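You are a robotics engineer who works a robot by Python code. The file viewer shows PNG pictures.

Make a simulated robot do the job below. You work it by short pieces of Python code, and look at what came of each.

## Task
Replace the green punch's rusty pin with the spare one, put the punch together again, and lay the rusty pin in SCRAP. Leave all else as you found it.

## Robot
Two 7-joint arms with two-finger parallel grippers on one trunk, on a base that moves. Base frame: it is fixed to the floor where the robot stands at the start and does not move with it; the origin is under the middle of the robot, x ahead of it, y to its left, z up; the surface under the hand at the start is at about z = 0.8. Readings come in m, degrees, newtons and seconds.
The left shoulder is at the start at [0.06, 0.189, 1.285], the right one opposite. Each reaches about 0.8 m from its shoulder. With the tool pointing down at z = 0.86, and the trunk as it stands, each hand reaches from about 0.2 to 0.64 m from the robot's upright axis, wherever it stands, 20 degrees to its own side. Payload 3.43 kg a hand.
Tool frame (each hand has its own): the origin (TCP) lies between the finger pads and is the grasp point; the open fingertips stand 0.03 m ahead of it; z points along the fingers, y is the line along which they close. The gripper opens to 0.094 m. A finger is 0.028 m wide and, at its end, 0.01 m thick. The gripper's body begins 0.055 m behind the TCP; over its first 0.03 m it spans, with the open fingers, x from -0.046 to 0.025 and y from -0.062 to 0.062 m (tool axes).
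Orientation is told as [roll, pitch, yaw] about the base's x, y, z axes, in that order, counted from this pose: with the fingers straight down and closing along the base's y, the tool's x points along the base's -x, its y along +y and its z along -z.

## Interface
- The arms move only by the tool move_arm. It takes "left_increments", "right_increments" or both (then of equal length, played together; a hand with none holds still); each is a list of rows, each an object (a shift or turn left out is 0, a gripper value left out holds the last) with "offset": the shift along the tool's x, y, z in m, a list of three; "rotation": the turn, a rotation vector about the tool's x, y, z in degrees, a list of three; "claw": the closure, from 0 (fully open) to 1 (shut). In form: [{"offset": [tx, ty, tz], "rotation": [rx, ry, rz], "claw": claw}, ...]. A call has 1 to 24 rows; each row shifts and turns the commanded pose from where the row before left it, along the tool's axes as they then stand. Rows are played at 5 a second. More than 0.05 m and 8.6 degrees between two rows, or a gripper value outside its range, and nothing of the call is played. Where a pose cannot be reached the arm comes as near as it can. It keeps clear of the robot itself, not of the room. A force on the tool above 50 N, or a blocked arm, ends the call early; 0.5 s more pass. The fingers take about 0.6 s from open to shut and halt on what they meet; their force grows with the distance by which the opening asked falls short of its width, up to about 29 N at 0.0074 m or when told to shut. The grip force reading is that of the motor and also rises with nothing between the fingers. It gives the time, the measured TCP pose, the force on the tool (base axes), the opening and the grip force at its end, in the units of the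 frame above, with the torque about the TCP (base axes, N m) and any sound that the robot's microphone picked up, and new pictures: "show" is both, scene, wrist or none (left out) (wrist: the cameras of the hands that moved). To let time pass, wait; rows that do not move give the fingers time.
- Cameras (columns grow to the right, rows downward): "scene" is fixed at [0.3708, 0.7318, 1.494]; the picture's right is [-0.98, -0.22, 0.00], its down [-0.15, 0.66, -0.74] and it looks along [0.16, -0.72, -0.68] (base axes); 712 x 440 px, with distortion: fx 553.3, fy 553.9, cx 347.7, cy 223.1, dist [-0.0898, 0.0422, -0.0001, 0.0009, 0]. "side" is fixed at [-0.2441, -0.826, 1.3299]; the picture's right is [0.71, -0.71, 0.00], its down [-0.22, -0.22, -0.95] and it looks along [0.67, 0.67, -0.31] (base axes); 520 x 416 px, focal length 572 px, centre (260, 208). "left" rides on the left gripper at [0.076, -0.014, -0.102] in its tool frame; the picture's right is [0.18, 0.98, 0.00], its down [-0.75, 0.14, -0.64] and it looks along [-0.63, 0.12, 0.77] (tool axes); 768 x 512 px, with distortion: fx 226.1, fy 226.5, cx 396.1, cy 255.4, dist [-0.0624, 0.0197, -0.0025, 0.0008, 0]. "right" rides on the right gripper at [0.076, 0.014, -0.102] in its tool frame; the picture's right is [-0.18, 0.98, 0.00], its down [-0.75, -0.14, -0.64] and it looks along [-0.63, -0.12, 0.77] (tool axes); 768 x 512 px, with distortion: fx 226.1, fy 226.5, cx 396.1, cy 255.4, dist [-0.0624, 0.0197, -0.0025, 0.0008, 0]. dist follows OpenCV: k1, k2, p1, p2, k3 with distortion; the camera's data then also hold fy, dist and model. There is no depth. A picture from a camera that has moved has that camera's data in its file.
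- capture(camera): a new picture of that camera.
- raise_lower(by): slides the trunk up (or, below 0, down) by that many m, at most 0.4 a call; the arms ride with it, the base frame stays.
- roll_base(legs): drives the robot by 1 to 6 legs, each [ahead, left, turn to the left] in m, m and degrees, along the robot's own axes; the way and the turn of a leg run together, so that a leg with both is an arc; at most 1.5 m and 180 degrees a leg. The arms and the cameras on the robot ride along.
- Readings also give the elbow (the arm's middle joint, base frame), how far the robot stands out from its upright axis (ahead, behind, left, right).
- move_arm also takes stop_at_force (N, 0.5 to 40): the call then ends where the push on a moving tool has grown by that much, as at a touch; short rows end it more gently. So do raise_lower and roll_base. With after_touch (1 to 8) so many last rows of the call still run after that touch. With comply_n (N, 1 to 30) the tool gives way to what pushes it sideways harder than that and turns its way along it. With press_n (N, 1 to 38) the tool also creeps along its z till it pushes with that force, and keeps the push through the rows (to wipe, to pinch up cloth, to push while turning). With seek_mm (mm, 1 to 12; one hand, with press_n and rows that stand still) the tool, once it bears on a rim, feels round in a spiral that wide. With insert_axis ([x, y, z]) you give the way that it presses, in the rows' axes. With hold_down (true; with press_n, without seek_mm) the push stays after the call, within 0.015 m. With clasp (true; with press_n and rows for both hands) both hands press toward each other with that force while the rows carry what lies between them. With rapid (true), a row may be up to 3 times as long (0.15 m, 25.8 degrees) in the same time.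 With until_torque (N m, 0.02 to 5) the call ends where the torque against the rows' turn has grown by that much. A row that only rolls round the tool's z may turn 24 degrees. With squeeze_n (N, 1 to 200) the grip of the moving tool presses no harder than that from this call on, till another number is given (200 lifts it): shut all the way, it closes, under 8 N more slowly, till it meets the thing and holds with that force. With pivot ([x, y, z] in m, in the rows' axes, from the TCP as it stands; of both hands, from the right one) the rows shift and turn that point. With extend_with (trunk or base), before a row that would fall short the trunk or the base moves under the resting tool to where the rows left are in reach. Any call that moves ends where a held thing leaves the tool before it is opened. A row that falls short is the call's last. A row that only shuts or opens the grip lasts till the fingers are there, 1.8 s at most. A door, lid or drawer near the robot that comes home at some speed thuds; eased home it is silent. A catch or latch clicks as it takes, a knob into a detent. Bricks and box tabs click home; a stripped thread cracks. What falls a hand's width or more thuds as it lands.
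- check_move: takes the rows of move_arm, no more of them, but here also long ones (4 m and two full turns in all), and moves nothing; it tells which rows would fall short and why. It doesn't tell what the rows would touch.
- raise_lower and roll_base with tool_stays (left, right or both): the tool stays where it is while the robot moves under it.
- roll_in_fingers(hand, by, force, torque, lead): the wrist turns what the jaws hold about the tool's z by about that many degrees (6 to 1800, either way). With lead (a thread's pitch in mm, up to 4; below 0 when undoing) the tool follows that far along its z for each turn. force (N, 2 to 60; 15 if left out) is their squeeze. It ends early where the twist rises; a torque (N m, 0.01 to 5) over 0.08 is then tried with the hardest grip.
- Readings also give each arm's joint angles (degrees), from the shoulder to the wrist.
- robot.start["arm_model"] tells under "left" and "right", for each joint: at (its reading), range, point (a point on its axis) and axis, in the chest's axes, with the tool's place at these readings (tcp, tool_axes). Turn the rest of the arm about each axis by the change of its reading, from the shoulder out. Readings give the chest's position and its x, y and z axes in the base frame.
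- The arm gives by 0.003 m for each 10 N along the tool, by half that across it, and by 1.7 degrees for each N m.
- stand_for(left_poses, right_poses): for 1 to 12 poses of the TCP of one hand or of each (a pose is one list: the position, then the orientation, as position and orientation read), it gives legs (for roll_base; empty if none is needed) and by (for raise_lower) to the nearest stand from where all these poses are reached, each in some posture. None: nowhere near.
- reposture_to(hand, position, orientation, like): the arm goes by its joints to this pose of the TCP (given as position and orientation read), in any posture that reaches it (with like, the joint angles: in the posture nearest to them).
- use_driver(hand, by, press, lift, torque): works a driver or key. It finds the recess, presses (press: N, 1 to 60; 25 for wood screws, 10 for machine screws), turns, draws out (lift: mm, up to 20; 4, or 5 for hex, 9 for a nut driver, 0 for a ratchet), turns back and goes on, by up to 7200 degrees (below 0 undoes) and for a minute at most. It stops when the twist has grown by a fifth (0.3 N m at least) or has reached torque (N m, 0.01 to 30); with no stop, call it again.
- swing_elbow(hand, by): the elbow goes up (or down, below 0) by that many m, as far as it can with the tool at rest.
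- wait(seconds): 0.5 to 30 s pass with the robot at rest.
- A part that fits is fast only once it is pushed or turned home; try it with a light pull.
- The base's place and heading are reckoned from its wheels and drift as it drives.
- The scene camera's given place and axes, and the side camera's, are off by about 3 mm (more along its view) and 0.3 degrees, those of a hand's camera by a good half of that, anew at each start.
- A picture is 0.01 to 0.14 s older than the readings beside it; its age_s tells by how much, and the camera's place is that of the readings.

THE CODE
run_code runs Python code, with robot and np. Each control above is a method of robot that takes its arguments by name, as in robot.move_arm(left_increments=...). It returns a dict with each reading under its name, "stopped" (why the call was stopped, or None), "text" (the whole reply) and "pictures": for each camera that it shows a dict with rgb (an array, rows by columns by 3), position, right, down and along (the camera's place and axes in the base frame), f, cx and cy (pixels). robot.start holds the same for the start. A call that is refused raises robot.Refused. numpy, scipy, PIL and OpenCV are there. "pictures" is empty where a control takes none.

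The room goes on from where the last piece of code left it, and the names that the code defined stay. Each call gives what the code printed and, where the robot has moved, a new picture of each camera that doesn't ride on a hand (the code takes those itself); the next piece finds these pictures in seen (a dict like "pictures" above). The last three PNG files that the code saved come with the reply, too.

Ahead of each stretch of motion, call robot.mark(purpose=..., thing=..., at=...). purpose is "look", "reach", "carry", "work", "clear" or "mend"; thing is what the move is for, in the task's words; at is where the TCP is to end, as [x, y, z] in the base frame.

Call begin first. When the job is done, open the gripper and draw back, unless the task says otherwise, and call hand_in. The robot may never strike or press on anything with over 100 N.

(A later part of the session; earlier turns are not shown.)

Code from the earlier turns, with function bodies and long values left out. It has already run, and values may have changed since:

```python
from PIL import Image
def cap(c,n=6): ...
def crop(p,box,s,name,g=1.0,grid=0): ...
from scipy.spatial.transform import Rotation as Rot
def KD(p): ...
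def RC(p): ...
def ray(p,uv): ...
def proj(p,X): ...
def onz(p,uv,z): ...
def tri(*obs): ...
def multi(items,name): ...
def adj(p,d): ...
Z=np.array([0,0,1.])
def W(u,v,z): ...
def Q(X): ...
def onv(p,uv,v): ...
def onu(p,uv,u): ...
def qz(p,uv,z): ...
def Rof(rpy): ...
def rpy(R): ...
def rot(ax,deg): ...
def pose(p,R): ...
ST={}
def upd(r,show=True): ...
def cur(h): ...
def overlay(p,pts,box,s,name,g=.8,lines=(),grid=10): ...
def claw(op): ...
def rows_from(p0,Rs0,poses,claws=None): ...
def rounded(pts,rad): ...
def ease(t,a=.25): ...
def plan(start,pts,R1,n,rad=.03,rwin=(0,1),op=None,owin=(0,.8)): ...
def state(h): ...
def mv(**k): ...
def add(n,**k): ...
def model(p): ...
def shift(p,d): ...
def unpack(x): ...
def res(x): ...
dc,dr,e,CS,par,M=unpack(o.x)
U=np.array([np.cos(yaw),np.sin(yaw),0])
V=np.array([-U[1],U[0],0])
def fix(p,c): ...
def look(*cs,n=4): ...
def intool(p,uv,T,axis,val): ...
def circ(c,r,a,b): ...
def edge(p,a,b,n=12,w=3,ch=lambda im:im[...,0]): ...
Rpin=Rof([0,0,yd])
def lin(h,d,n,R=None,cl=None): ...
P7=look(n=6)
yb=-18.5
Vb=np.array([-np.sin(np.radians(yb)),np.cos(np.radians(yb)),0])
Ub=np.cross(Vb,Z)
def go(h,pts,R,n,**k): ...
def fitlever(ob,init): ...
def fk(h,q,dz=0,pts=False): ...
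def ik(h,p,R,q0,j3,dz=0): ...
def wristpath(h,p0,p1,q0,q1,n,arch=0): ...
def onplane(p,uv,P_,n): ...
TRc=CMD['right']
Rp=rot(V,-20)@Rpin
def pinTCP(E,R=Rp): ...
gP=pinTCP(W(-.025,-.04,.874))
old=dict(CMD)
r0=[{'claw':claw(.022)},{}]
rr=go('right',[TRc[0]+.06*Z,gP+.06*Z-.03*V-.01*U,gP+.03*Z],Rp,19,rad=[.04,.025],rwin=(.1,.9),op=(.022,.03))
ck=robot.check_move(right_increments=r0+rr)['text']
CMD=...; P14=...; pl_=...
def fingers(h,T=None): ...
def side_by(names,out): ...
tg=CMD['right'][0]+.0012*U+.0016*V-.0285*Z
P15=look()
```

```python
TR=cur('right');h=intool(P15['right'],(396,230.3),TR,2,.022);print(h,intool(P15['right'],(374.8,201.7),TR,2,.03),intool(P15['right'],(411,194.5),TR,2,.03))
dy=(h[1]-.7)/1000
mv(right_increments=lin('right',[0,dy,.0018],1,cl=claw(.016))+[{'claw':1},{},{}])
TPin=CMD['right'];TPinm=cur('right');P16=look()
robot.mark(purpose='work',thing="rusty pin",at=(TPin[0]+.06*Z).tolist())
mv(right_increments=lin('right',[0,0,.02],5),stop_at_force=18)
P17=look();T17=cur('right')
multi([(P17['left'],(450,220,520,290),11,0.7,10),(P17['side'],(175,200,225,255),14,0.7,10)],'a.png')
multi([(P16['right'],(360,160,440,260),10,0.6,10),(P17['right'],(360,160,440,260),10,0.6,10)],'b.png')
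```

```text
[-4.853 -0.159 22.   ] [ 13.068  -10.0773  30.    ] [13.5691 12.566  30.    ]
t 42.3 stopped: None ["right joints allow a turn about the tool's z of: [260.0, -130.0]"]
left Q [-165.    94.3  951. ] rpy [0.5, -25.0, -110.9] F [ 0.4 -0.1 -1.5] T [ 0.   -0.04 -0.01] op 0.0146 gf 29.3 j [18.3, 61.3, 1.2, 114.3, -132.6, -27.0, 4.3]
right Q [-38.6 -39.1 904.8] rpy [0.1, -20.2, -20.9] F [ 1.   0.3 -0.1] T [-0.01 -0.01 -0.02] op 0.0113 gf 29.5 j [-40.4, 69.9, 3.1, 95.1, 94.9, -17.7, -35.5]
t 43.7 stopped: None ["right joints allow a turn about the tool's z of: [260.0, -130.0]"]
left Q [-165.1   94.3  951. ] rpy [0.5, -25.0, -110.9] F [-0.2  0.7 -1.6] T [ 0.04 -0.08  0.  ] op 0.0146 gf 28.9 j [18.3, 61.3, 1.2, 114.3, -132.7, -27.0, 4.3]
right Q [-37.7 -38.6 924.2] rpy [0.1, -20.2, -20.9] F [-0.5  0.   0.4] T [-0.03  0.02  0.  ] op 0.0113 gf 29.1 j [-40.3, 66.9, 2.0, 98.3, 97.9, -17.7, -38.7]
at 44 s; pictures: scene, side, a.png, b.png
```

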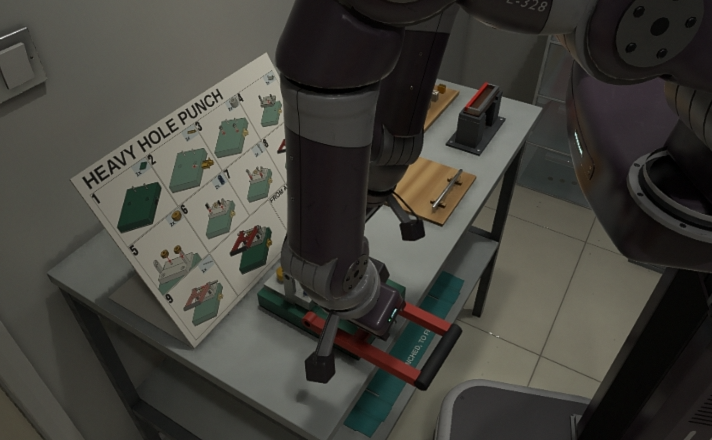

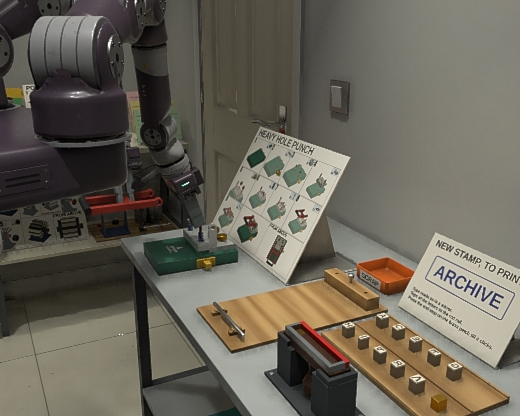

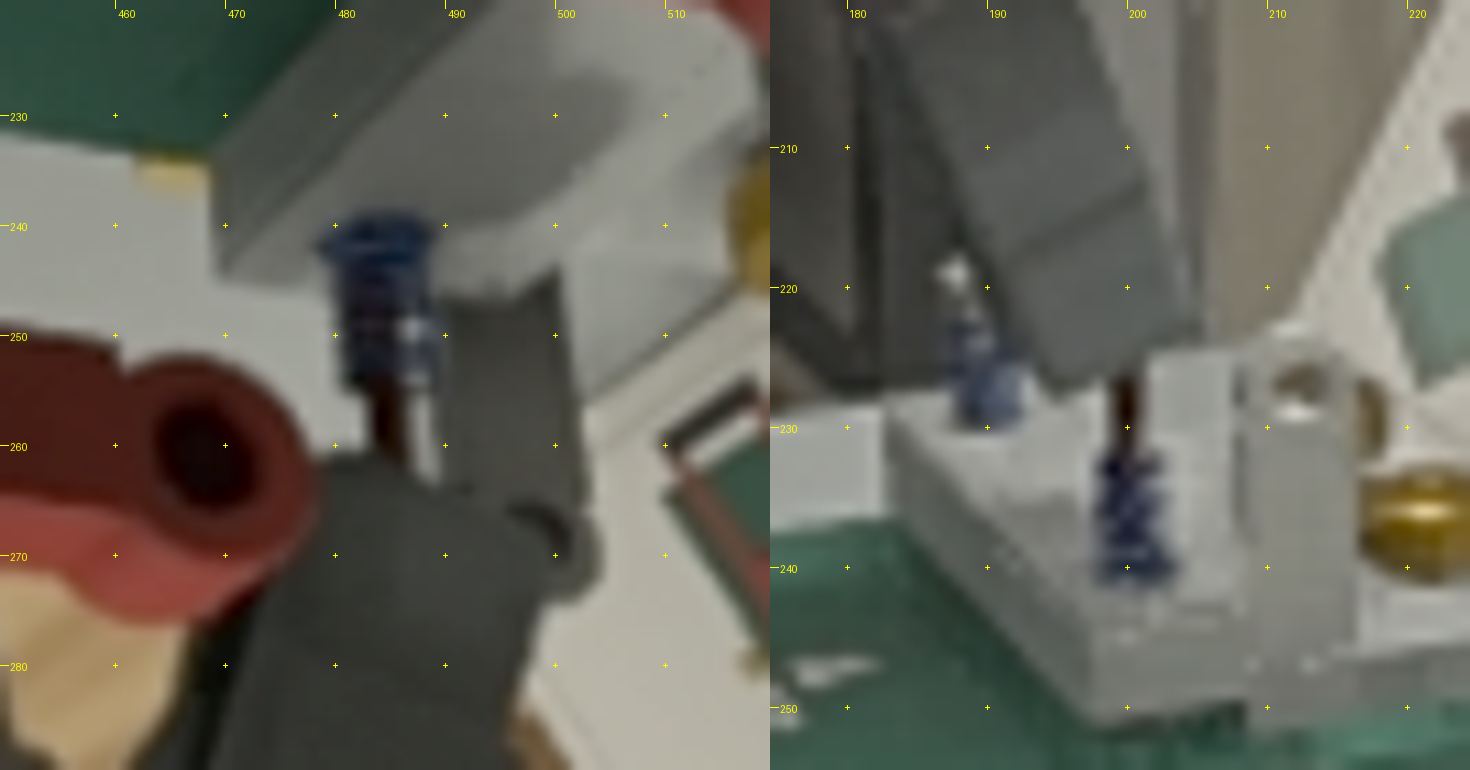

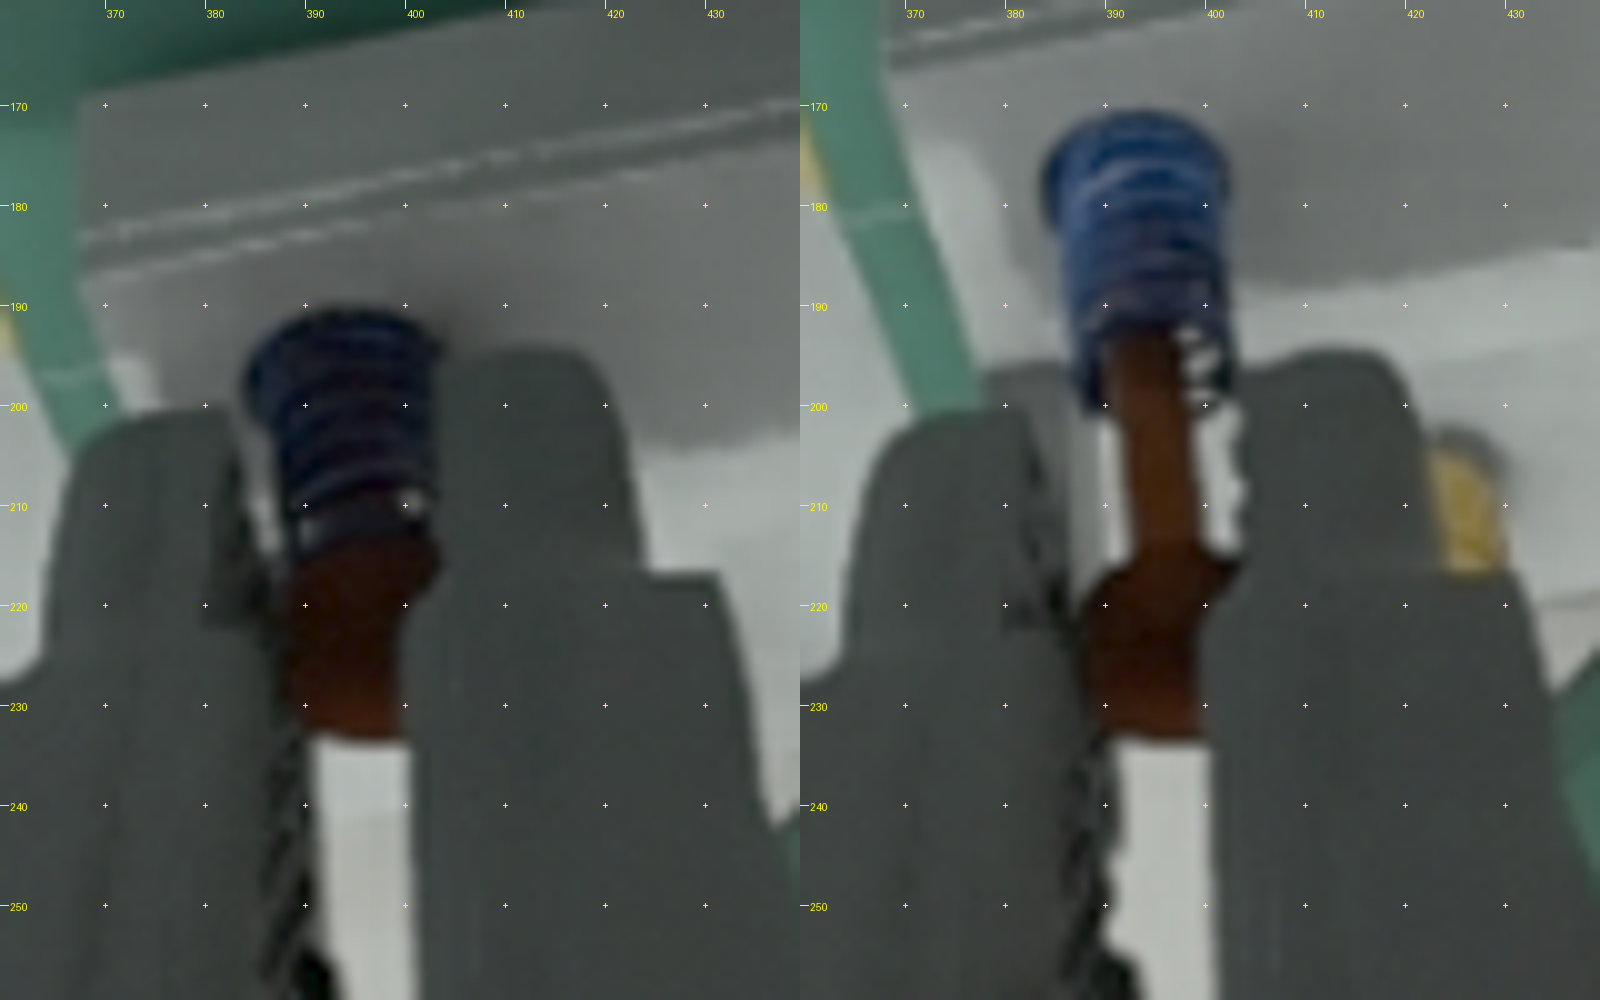

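```python
mv(right_increments=lin('right',[0,0,.025],4))
P18=look();T18=cur('right');C18=CMD['right']
multi([(P18['left'],(450,220,520,290),11,0.7,10),(P18['right'],(360,140,440,240),9,0.6,10)],'a.png')
crop(P18['side'],(320,225,460,310),11,'b.png',.85,10)
crop(P18['right'],(0,150,300,400),5,'c.png',.7,20)
for uv in [(397.5,304.5)]: print('card corner',onz(CS['D'],uv,.8))
print(tri((CS['D'],(436,233)),(CS['S'],(293,63.5))))
for uv in [(356.5,276),(385,294.3),(388.5,294.3)]: print(uv,onz(CS['D'],uv,.8))
for uv in [(356.5,264),(387,257),(387,282),(415,273)]: print(uv,onz(CS['D'],uv,.828))
print(onz(P7['right'],(115,175),.8),onz(P7['right'],(79,184),.828))
```

```text
t 44.8 stopped: None ["right joints allow a turn about the tool's z of: [260.0, -130.0]"]
left Q [-165.1   94.3  951. ] rpy [0.5, -25.0, -110.9] F [ 0.3  0.  -1.7] T [-0.02 -0.02  0.04] op 0.0146 gf 29.0 j [18.3, 61.3, 1.2, 114.3, -132.7, -27.0, 4.3]
right Q [-37.9 -39.4 948.4] rpy [0.1, -20.2, -20.9] F [ 0.  -0.1 -0.2] T [ 0.03  0.   -0.01] op 0.0113 gf 29.0 j [-40.4, 63.4, 0.6, 101.9, 102.0, -18.0, -43.0]
card corner [ 0.6695 -0.3002  0.8   ]
(array([ 0.7398, -0.3311,  0.9412]), [array([ 0.3, -0.4]), array([0.2, 0.4])])
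(356.5, 276) [ 0.7221 -0.1635  0.8   ]
(385, 294.3) [ 0.6902 -0.2577  0.8   ]
(388.5, 294.3) [ 0.6953 -0.2628  0.8   ]
(356.5, 264) [ 0.7223 -0.1615  0.828 ]
(387, 257) [ 0.8031 -0.187   0.828 ]
(387, 282) [ 0.6912 -0.2596  0.828 ]
(415, 273) [ 0.7706 -0.277   0.828 ]
[ 0.7264 -0.159   0.8   ] [ 0.7251 -0.1603  0.828 ]
at 45 s; pictures: scene, side, a.png, b.png, c.png
```

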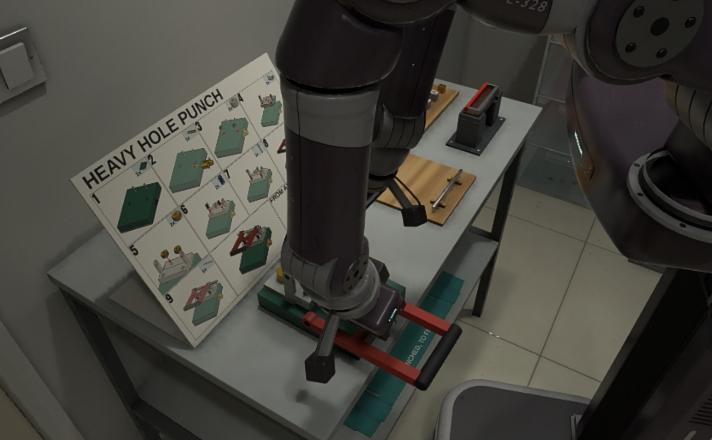

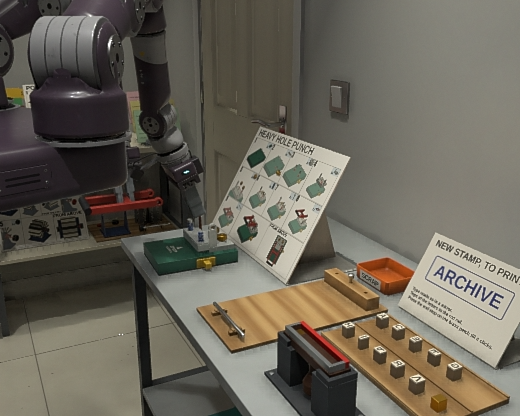

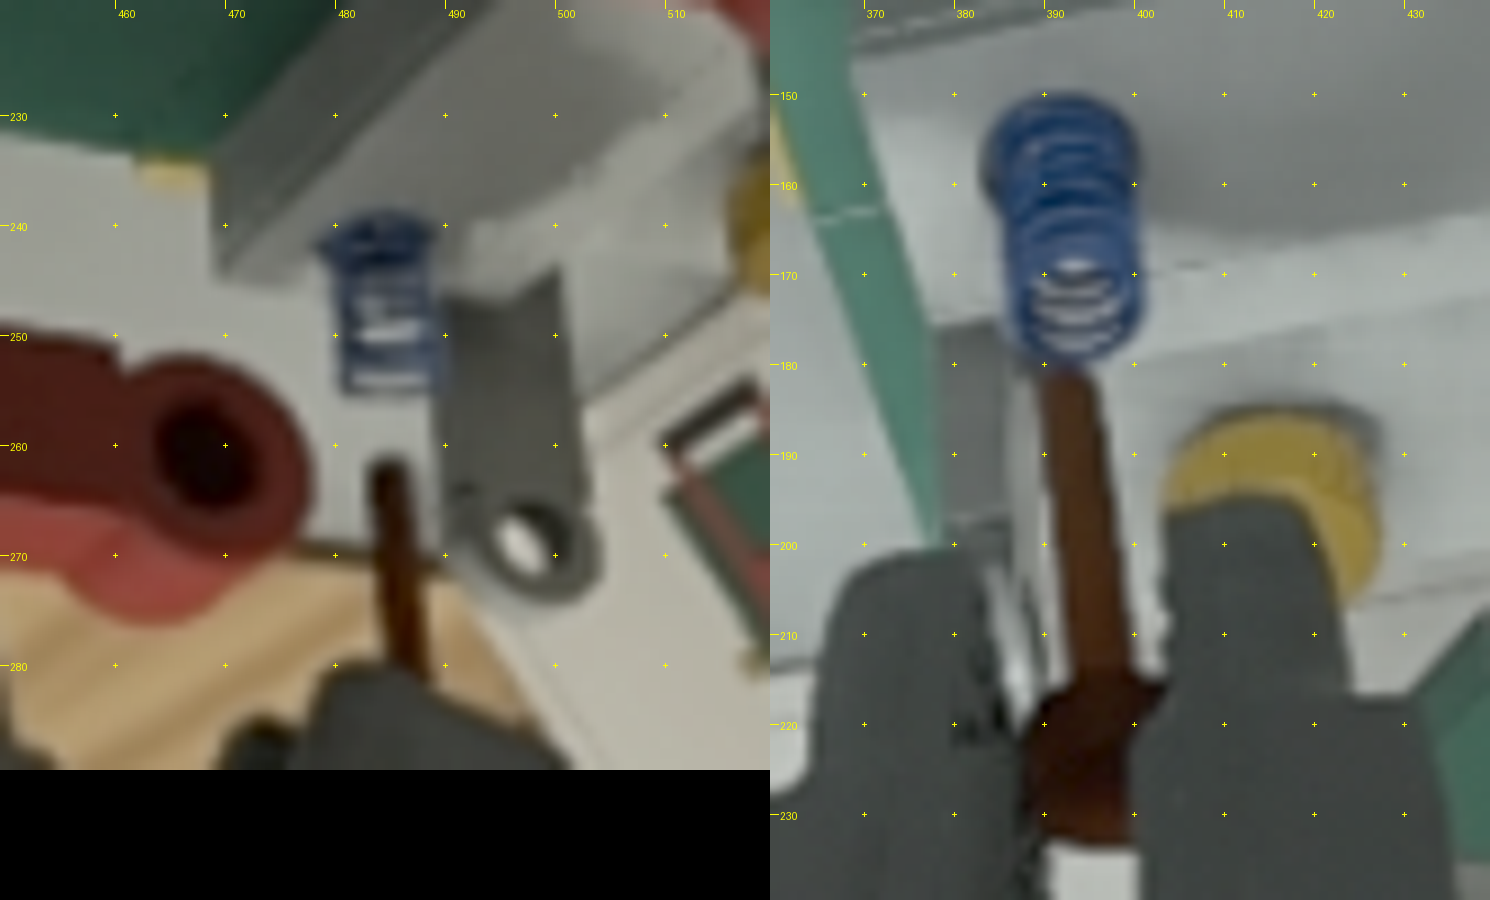

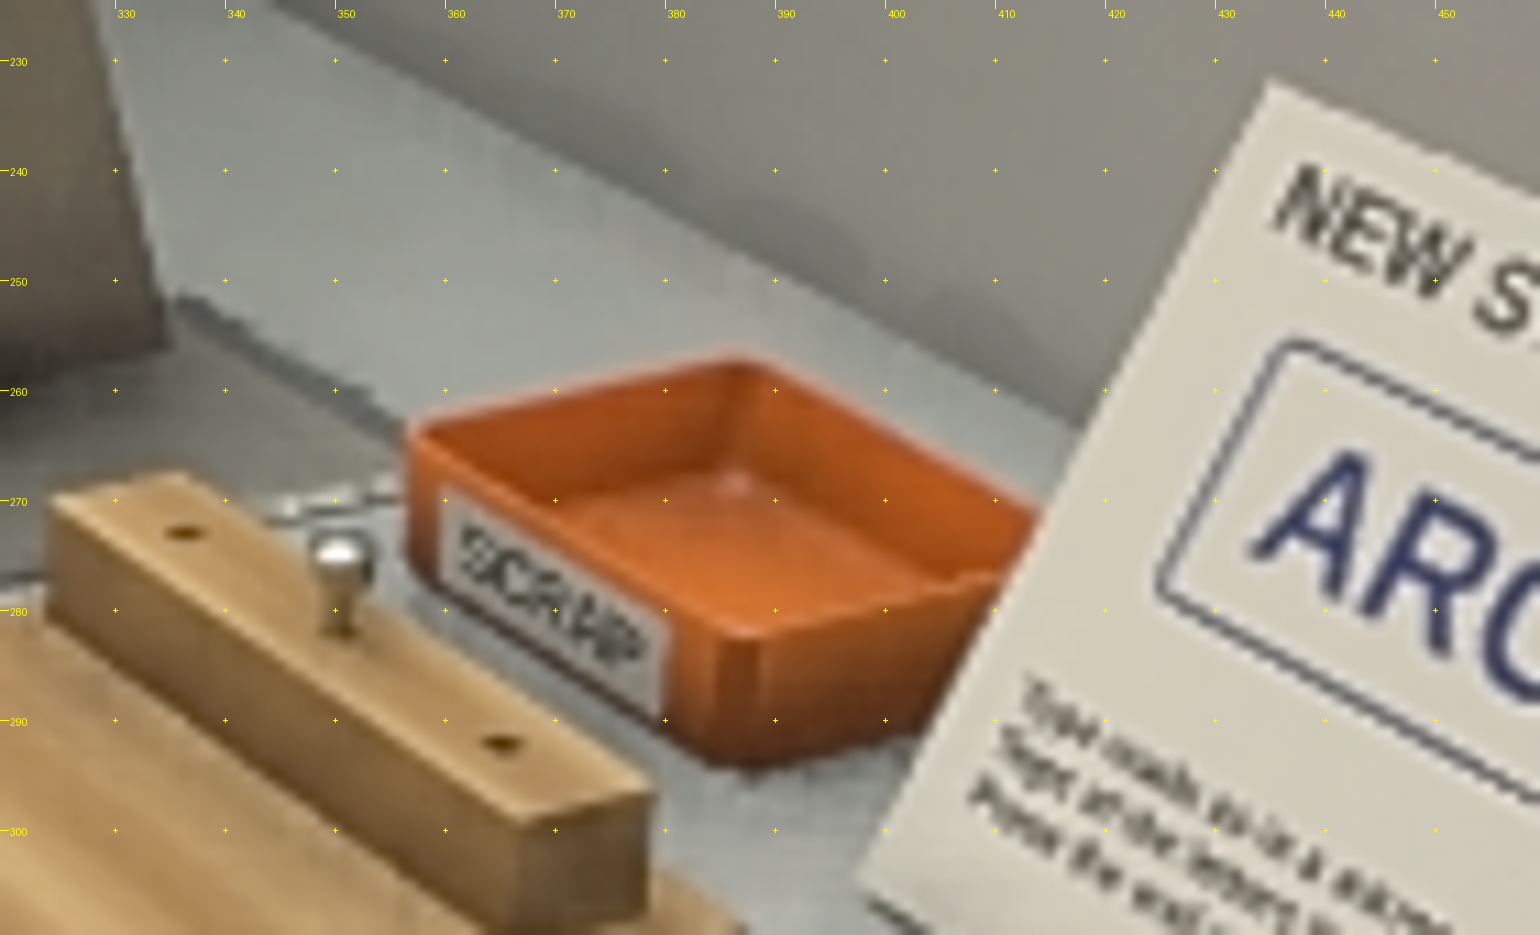

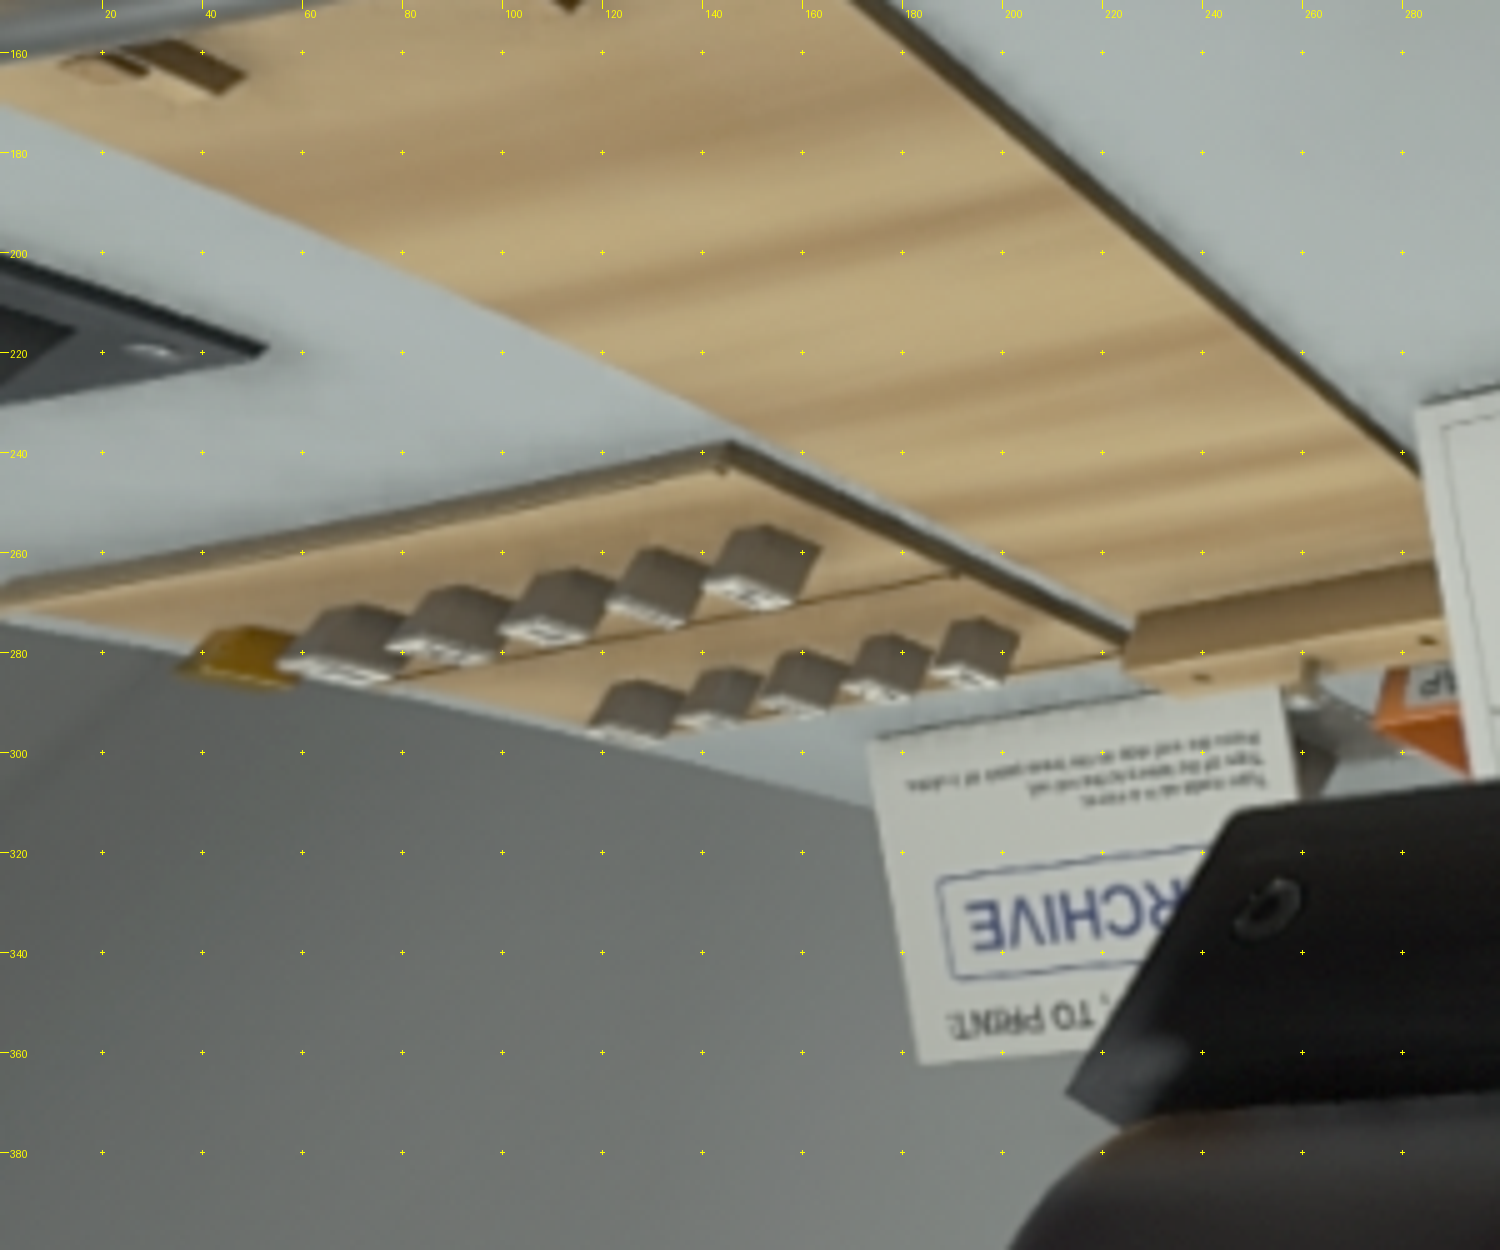

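```python
def WB(u,v,z): return u*Ub+v*Vb+z*Z
def QB(p): return np.array([p@Ub,p@Vb,p[2]])
Rs=rot(Vb,-20)@Rof([0,0,yb])
for tilt,ub in((35,.785),(40,.785)):
    Rt=rot(Vb,-tilt)@Rof([0,0,yb]);dpin=Rt@Rp.T@(-Z)
    gT=pinTCP(WB(ub,.016,.806)-.033*dpin,Rt);print(QB(gT))
    p0=CMD['right'][0]
    rr=plan(CMD['right'],[p0+.022*Z-.012*U,WB(.50,.016,.965),gT+.07*Z-.01*Ub,gT+.025*Z],Rt,24,rad=[.015,.09,.04],rwin=(.3,.9))
    print(robot.check_move(right_increments=rr)['text'])
    for j3 in(0,15,30): print(ik('right',gT,Rt,[10,70,15,60,0,10,0],j3))
```

```text
[0.7568 0.016  0.8607]
max step 0.0315 1.4
every row is in reach
(array([ 11.7364,  90.5702,   0.    ,  61.0023,  30.8585,  -7.447 , -25.123 ]), np.float64(3.3411529513117146e-26))
(array([ 11.7362,  84.2564,  15.    ,  50.1983,  41.726 ,  -5.7322, -36.0608]), np.float64(9.287835282303558e-24))
(array([ 11.7361,  79.3991,  30.    ,  36.0029,  86.521 ,  -3.8179, -80.9904]), np.float64(3.5804504006513e-26))
[0.7521 0.016  0.8581]
max step 0.0312 1.86
every row is in reach
(array([ 11.4603,  90.8105,   0.    ,  65.4331,  15.7427, -16.6392,  -9.7316]), np.float64(3.1987178297312734e-24))
(array([ 11.4602,  84.3062,  15.    ,  54.9678,  17.7629, -14.7528, -11.8295]), np.float64(3.375895319399556e-24))
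(array([ 11.46  ,  78.9938,  30.    ,  41.6026,  23.3458, -11.3051, -17.5568]), np.float64(6.339897322015037e-24))
at 45 s; pictures: scene, side
```

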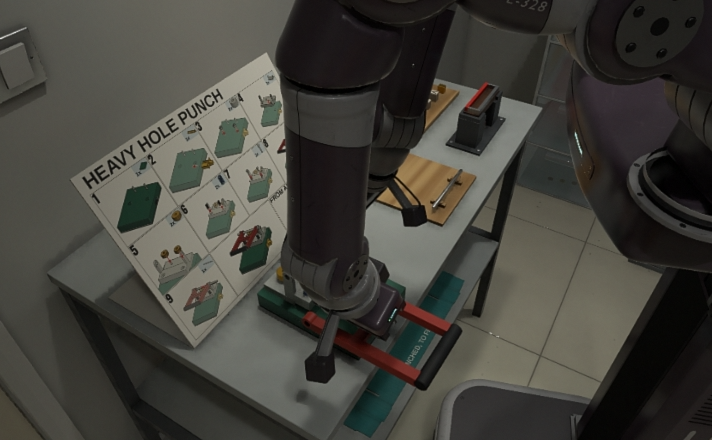

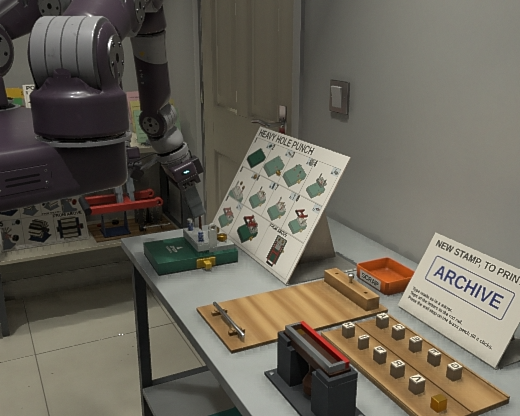

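```python
def rect(a,b,c,n=40): a,b,c=map(np.array,(a,b,c));s=np.linspace(0,1,n);return (a+s[:,None,None]*(b-a)+s[None,:,None]*(c-a)).reshape(-1,3)
from scipy.spatial import cKDTree
OB=cKDTree(np.r_[rect(M['chartBR'],M['chartTR'],M['chartBR']+.42*Vb,120),rect([.6695,-.3002,.8],[.7398,-.3311,.9412],np.array([.6695,-.3002,.8])-.2*Vb,60)])
g=lambda *r:np.array(np.meshgrid(*[np.linspace(a,b,7) for a,b in r])).reshape(3,-1).T
HB=np.r_[g((-.046,.025),(-.062,.062),(-.11,-.055)),g((-.015,.015),(-.03,.03),(-.055,.06)),g((-.055,.055),(-.055,.055),(-.27,-.11)),g((.06,.11),(-.01,.04),(-.135,-.09))]
def clear(start,rows):
    p,R=start;out=[]
    for r in rows:
        p=p+R@r.get('offset',[0,0,0]);R=R@Rot.from_rotvec(np.radians(r.get('rotation',[0,0,0]))).as_matrix();out.append(OB.query(p+HB@R.T)[0].min())
    return (np.array(out)*1000).round(0)
cl_=clear(CMD['right'],rr);print(cl_)
if cl_.min()>=18:
    robot.mark(purpose='carry',thing="rusty pin",at=gT.tolist())
    mv(right_increments=rr);CMD['right']=(gT+.025*Z,Rt)
    P19=look()
    crop(P19['side'],(300,195,460,310),9,'a.png',.85,10)
    crop(P19['right'],(200,0,600,300),3.5,'b.png',.8,20)
    print(QB(cur('right')[0]))
```

```text
[131. 138. 146. 145. 140. 134. 128. 121. 115. 107.  97.  82.  69.  59.  57.  58.  40.  26.  26.  26.  26.  26.  26.  26.]
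t 50.1 stopped: None ["right joints allow a turn about the tool's z of: [310.0, -160.0]"]
left Q [-164.4   93.4  949.7] rpy [0.1, -24.8, -110.7] F [ 0.  0. -1.] T [ 0.02 -0.03  0.01] op 0.0146 gf 28.8 j [18.1, 61.6, 1.3, 114.1, -132.8, -26.6, 4.6]
right Q [ 278.1 -316.   882.9] rpy [0.1, -39.8, -18.5] F [-0.8 -0.4  0. ] T [ 0.05 -0.04  0.  ] op 0.0113 gf 29.1 j [11.7, 77.2, 19.4, 58.3, 16.3, -15.2, -10.6]
[0.7508 0.0125 0.8829]
at 50 s; pictures: scene, side, a.png, b.png
```

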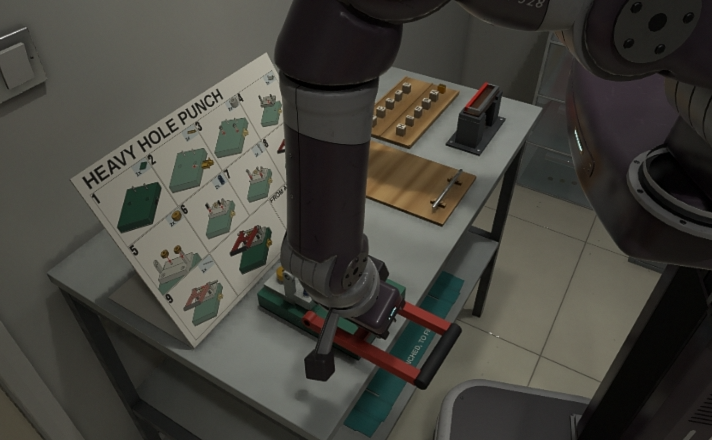

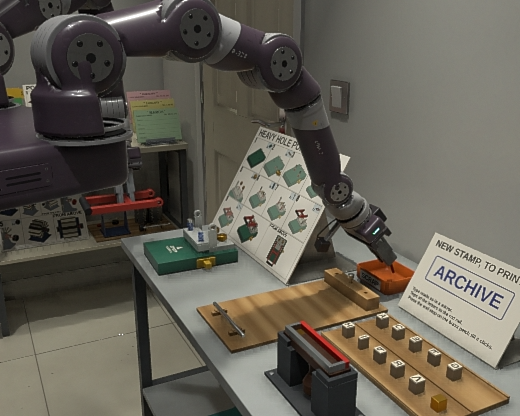

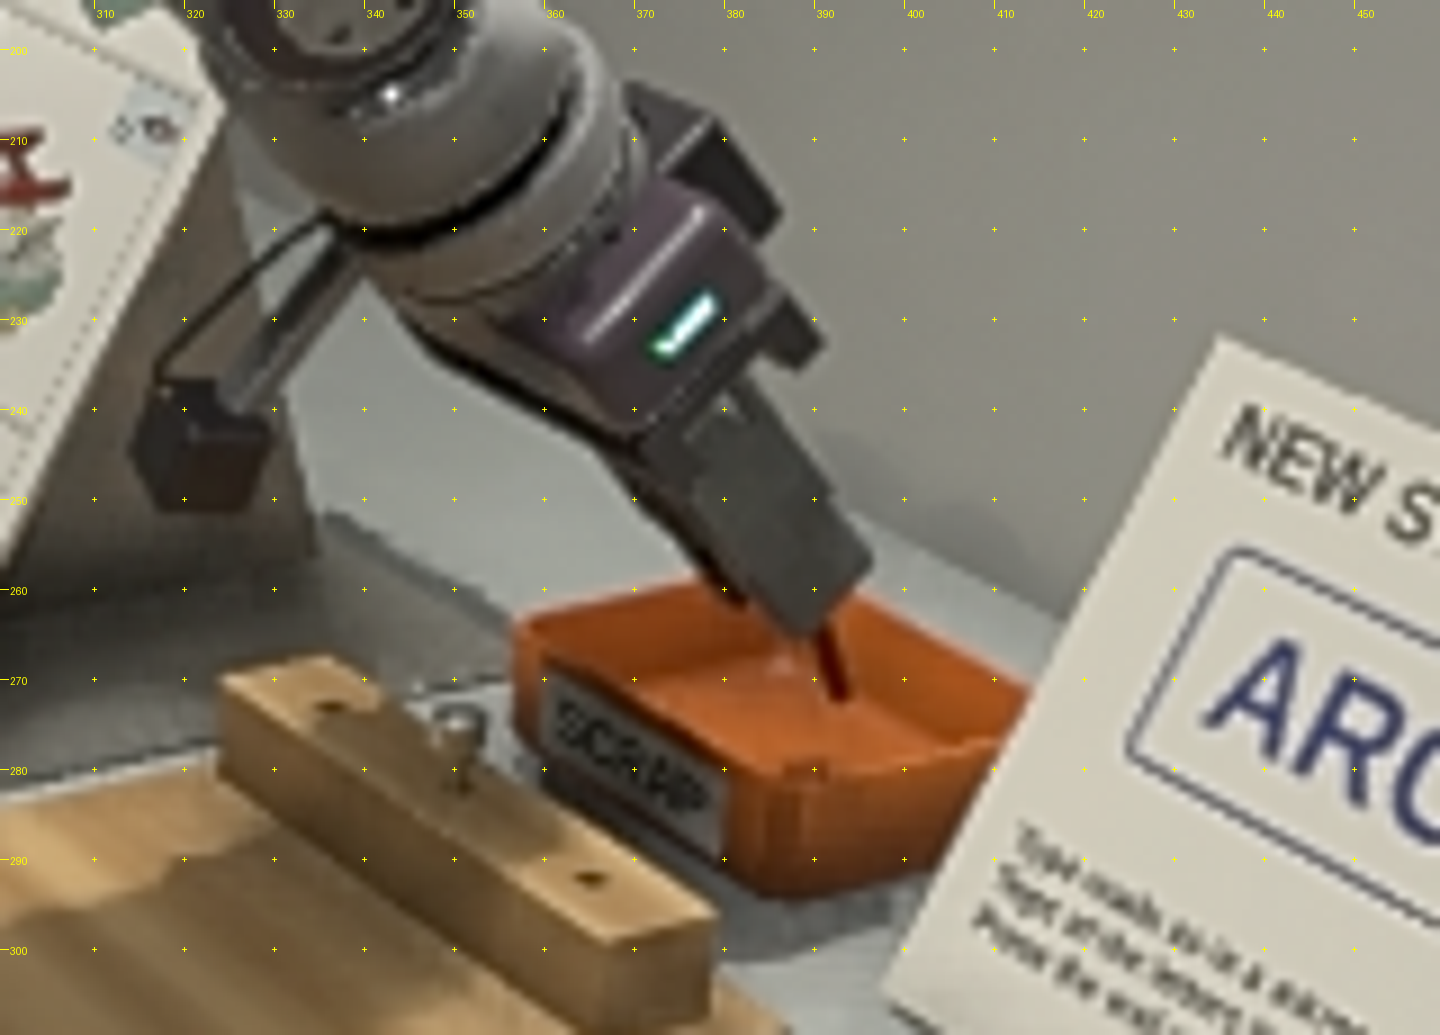

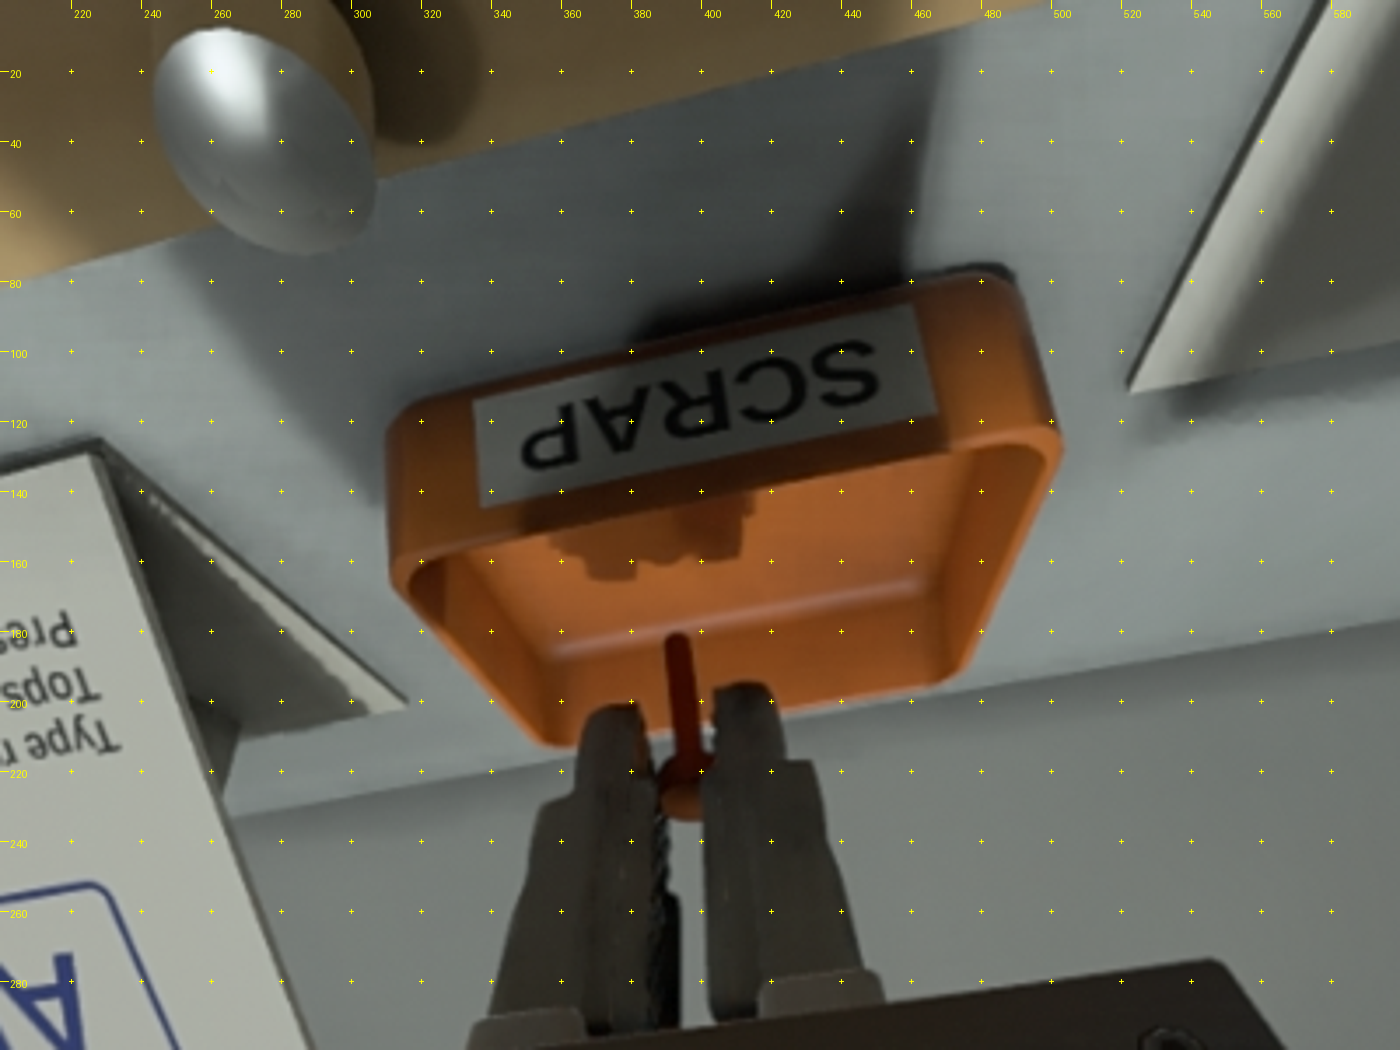

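```python
tip,e_=tri((P19['side'],(392.8,272.3)),(P19['right'],(393,181.5)));print(QB(tip),e_)
sp,e_=tri((P19['side'],(350.3,274.3)),(P19['right'],(276,41)),(CS['S'],(329.3,135.3)));print(QB(sp),e_)
tg=CMD['right'][0]+.004*Ub+.003*Vb-min(.025,tip[2]-.805)*Z
mv(right_increments=go('right',[tg],Rt,5))
robot.mark(purpose='clear',thing="rusty pin",at=tg.tolist())
mv(right_increments=[{'claw':claw(.028)}])
gS=pinTCP(np.array([.6312,-.2112,.8445]),Rs)
old=dict(CMD)
rr=go('right',[tg+.045*Z-.02*Ub,gS+.045*Z,gS+.025*Z],Rs,11,rad=[.03,.02],rwin=(0,.85))
ck=robot.check_move(right_increments=rr)['text'];print(ck,clear(old['right'],rr))
if 'every row' in ck:
    robot.mark(purpose='reach',thing="spare pin",at=gS.tolist())
    mv(right_increments=rr)
    print(QB(cur('right')[0]),QB(CMD['right'][0]))
else: CMD=old
P20=look()
sl_=[circ(np.array([.6312,-.2112,z]),r,U,V) for z,r in[(.832,.003),(.8425,.006),(.85,.006)]]
overlay(P20['side'],[],(320,235,420,305),14,'a.png',.85,sl_+fingers('right'))
overlay(P20['right'],[],(320,150,480,300),8,'b.png',.8,sl_)
```

```text
[0.7863 0.0137 0.8239] [array([ 0.1, -0.3]), array([-0.2, -0.8])]
[0.666  0.001  0.8488] [array([ 0. , -0.2]), array([-5.4, -5. ]), array([-0.5,  0. ])]
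max step 0.0052 0.0
t 51.6 stopped: None ["right joints allow a turn about the tool's z of: [310.0, -160.0]"]
left Q [-164.4   93.4  949.8] rpy [0.1, -24.8, -110.7] F [ 0.3  0.6 -1.1] T [ 0.   -0.04  0.02] op 0.0146 gf 28.7 j [18.1, 61.6, 1.3, 114.1, -132.8, -26.6, 4.6]
right Q [ 280.8 -311.2  865. ] rpy [0.2, -39.8, -18.5] F [ 0.5  0.5 -0.8] T [-0.    0.01  0.02] op 0.0113 gf 29.3 j [11.3, 82.2, 17.2, 54.4, 18.7, -14.2, -12.6]
t 52.1 stopped: None ["right joints allow a turn about the tool's z of: [310.0, -160.0]"]
left Q [-164.4   93.4  949.8] rpy [0.1, -24.8, -110.7] F [ 0.6  0.4 -0.6] T [ 0.05 -0.08  0.  ] op 0.0146 gf 29.4 j [18.1, 61.6, 1.3, 114.1, -132.8, -26.6, 4.6]
right Q [ 281.  -311.3  864.7] rpy [0.3, -40.2, -18.7] F [-0.  -0.4 -0.2] T [0.03 0.   0.  ] op 0.0276 gf 0.1 j [11.4, 82.1, 17.7, 54.1, 17.4, -14.6, -11.3]
max step 0.017 2.85
every row is in reach [25. 23. 23. 24. 27. 31. 34. 38. 41. 42. 42.]
t 55.0 stopped: None ["right joints allow a turn about the tool's z of: [330.0, -160.0]"]
left Q [-164.5   93.3  949.8] rpy [0.1, -24.8, -110.7] F [-0.3  0.1 -2. ] T [ 0.01 -0.03  0.  ] op 0.0146 gf 30.0 j [18.0, 61.7, 1.2, 114.1, -132.8, -26.6, 4.7]
right Q [ 178.6 -333.9  897.6] rpy [-0.3, -20.0, -18.4] F [ 0.4 -0.9  0. ] T [-0.01  0.04  0.01] op 0.0276 gf 0.0 j [13.0, 64.5, 19.3, 79.7, 30.4, -4.1, -25.4]
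[ 0.6507 -0.0016  0.8976] [ 0.6525 -0.      0.8967]
at 55 s; pictures: scene, side, a.png, b.png
```

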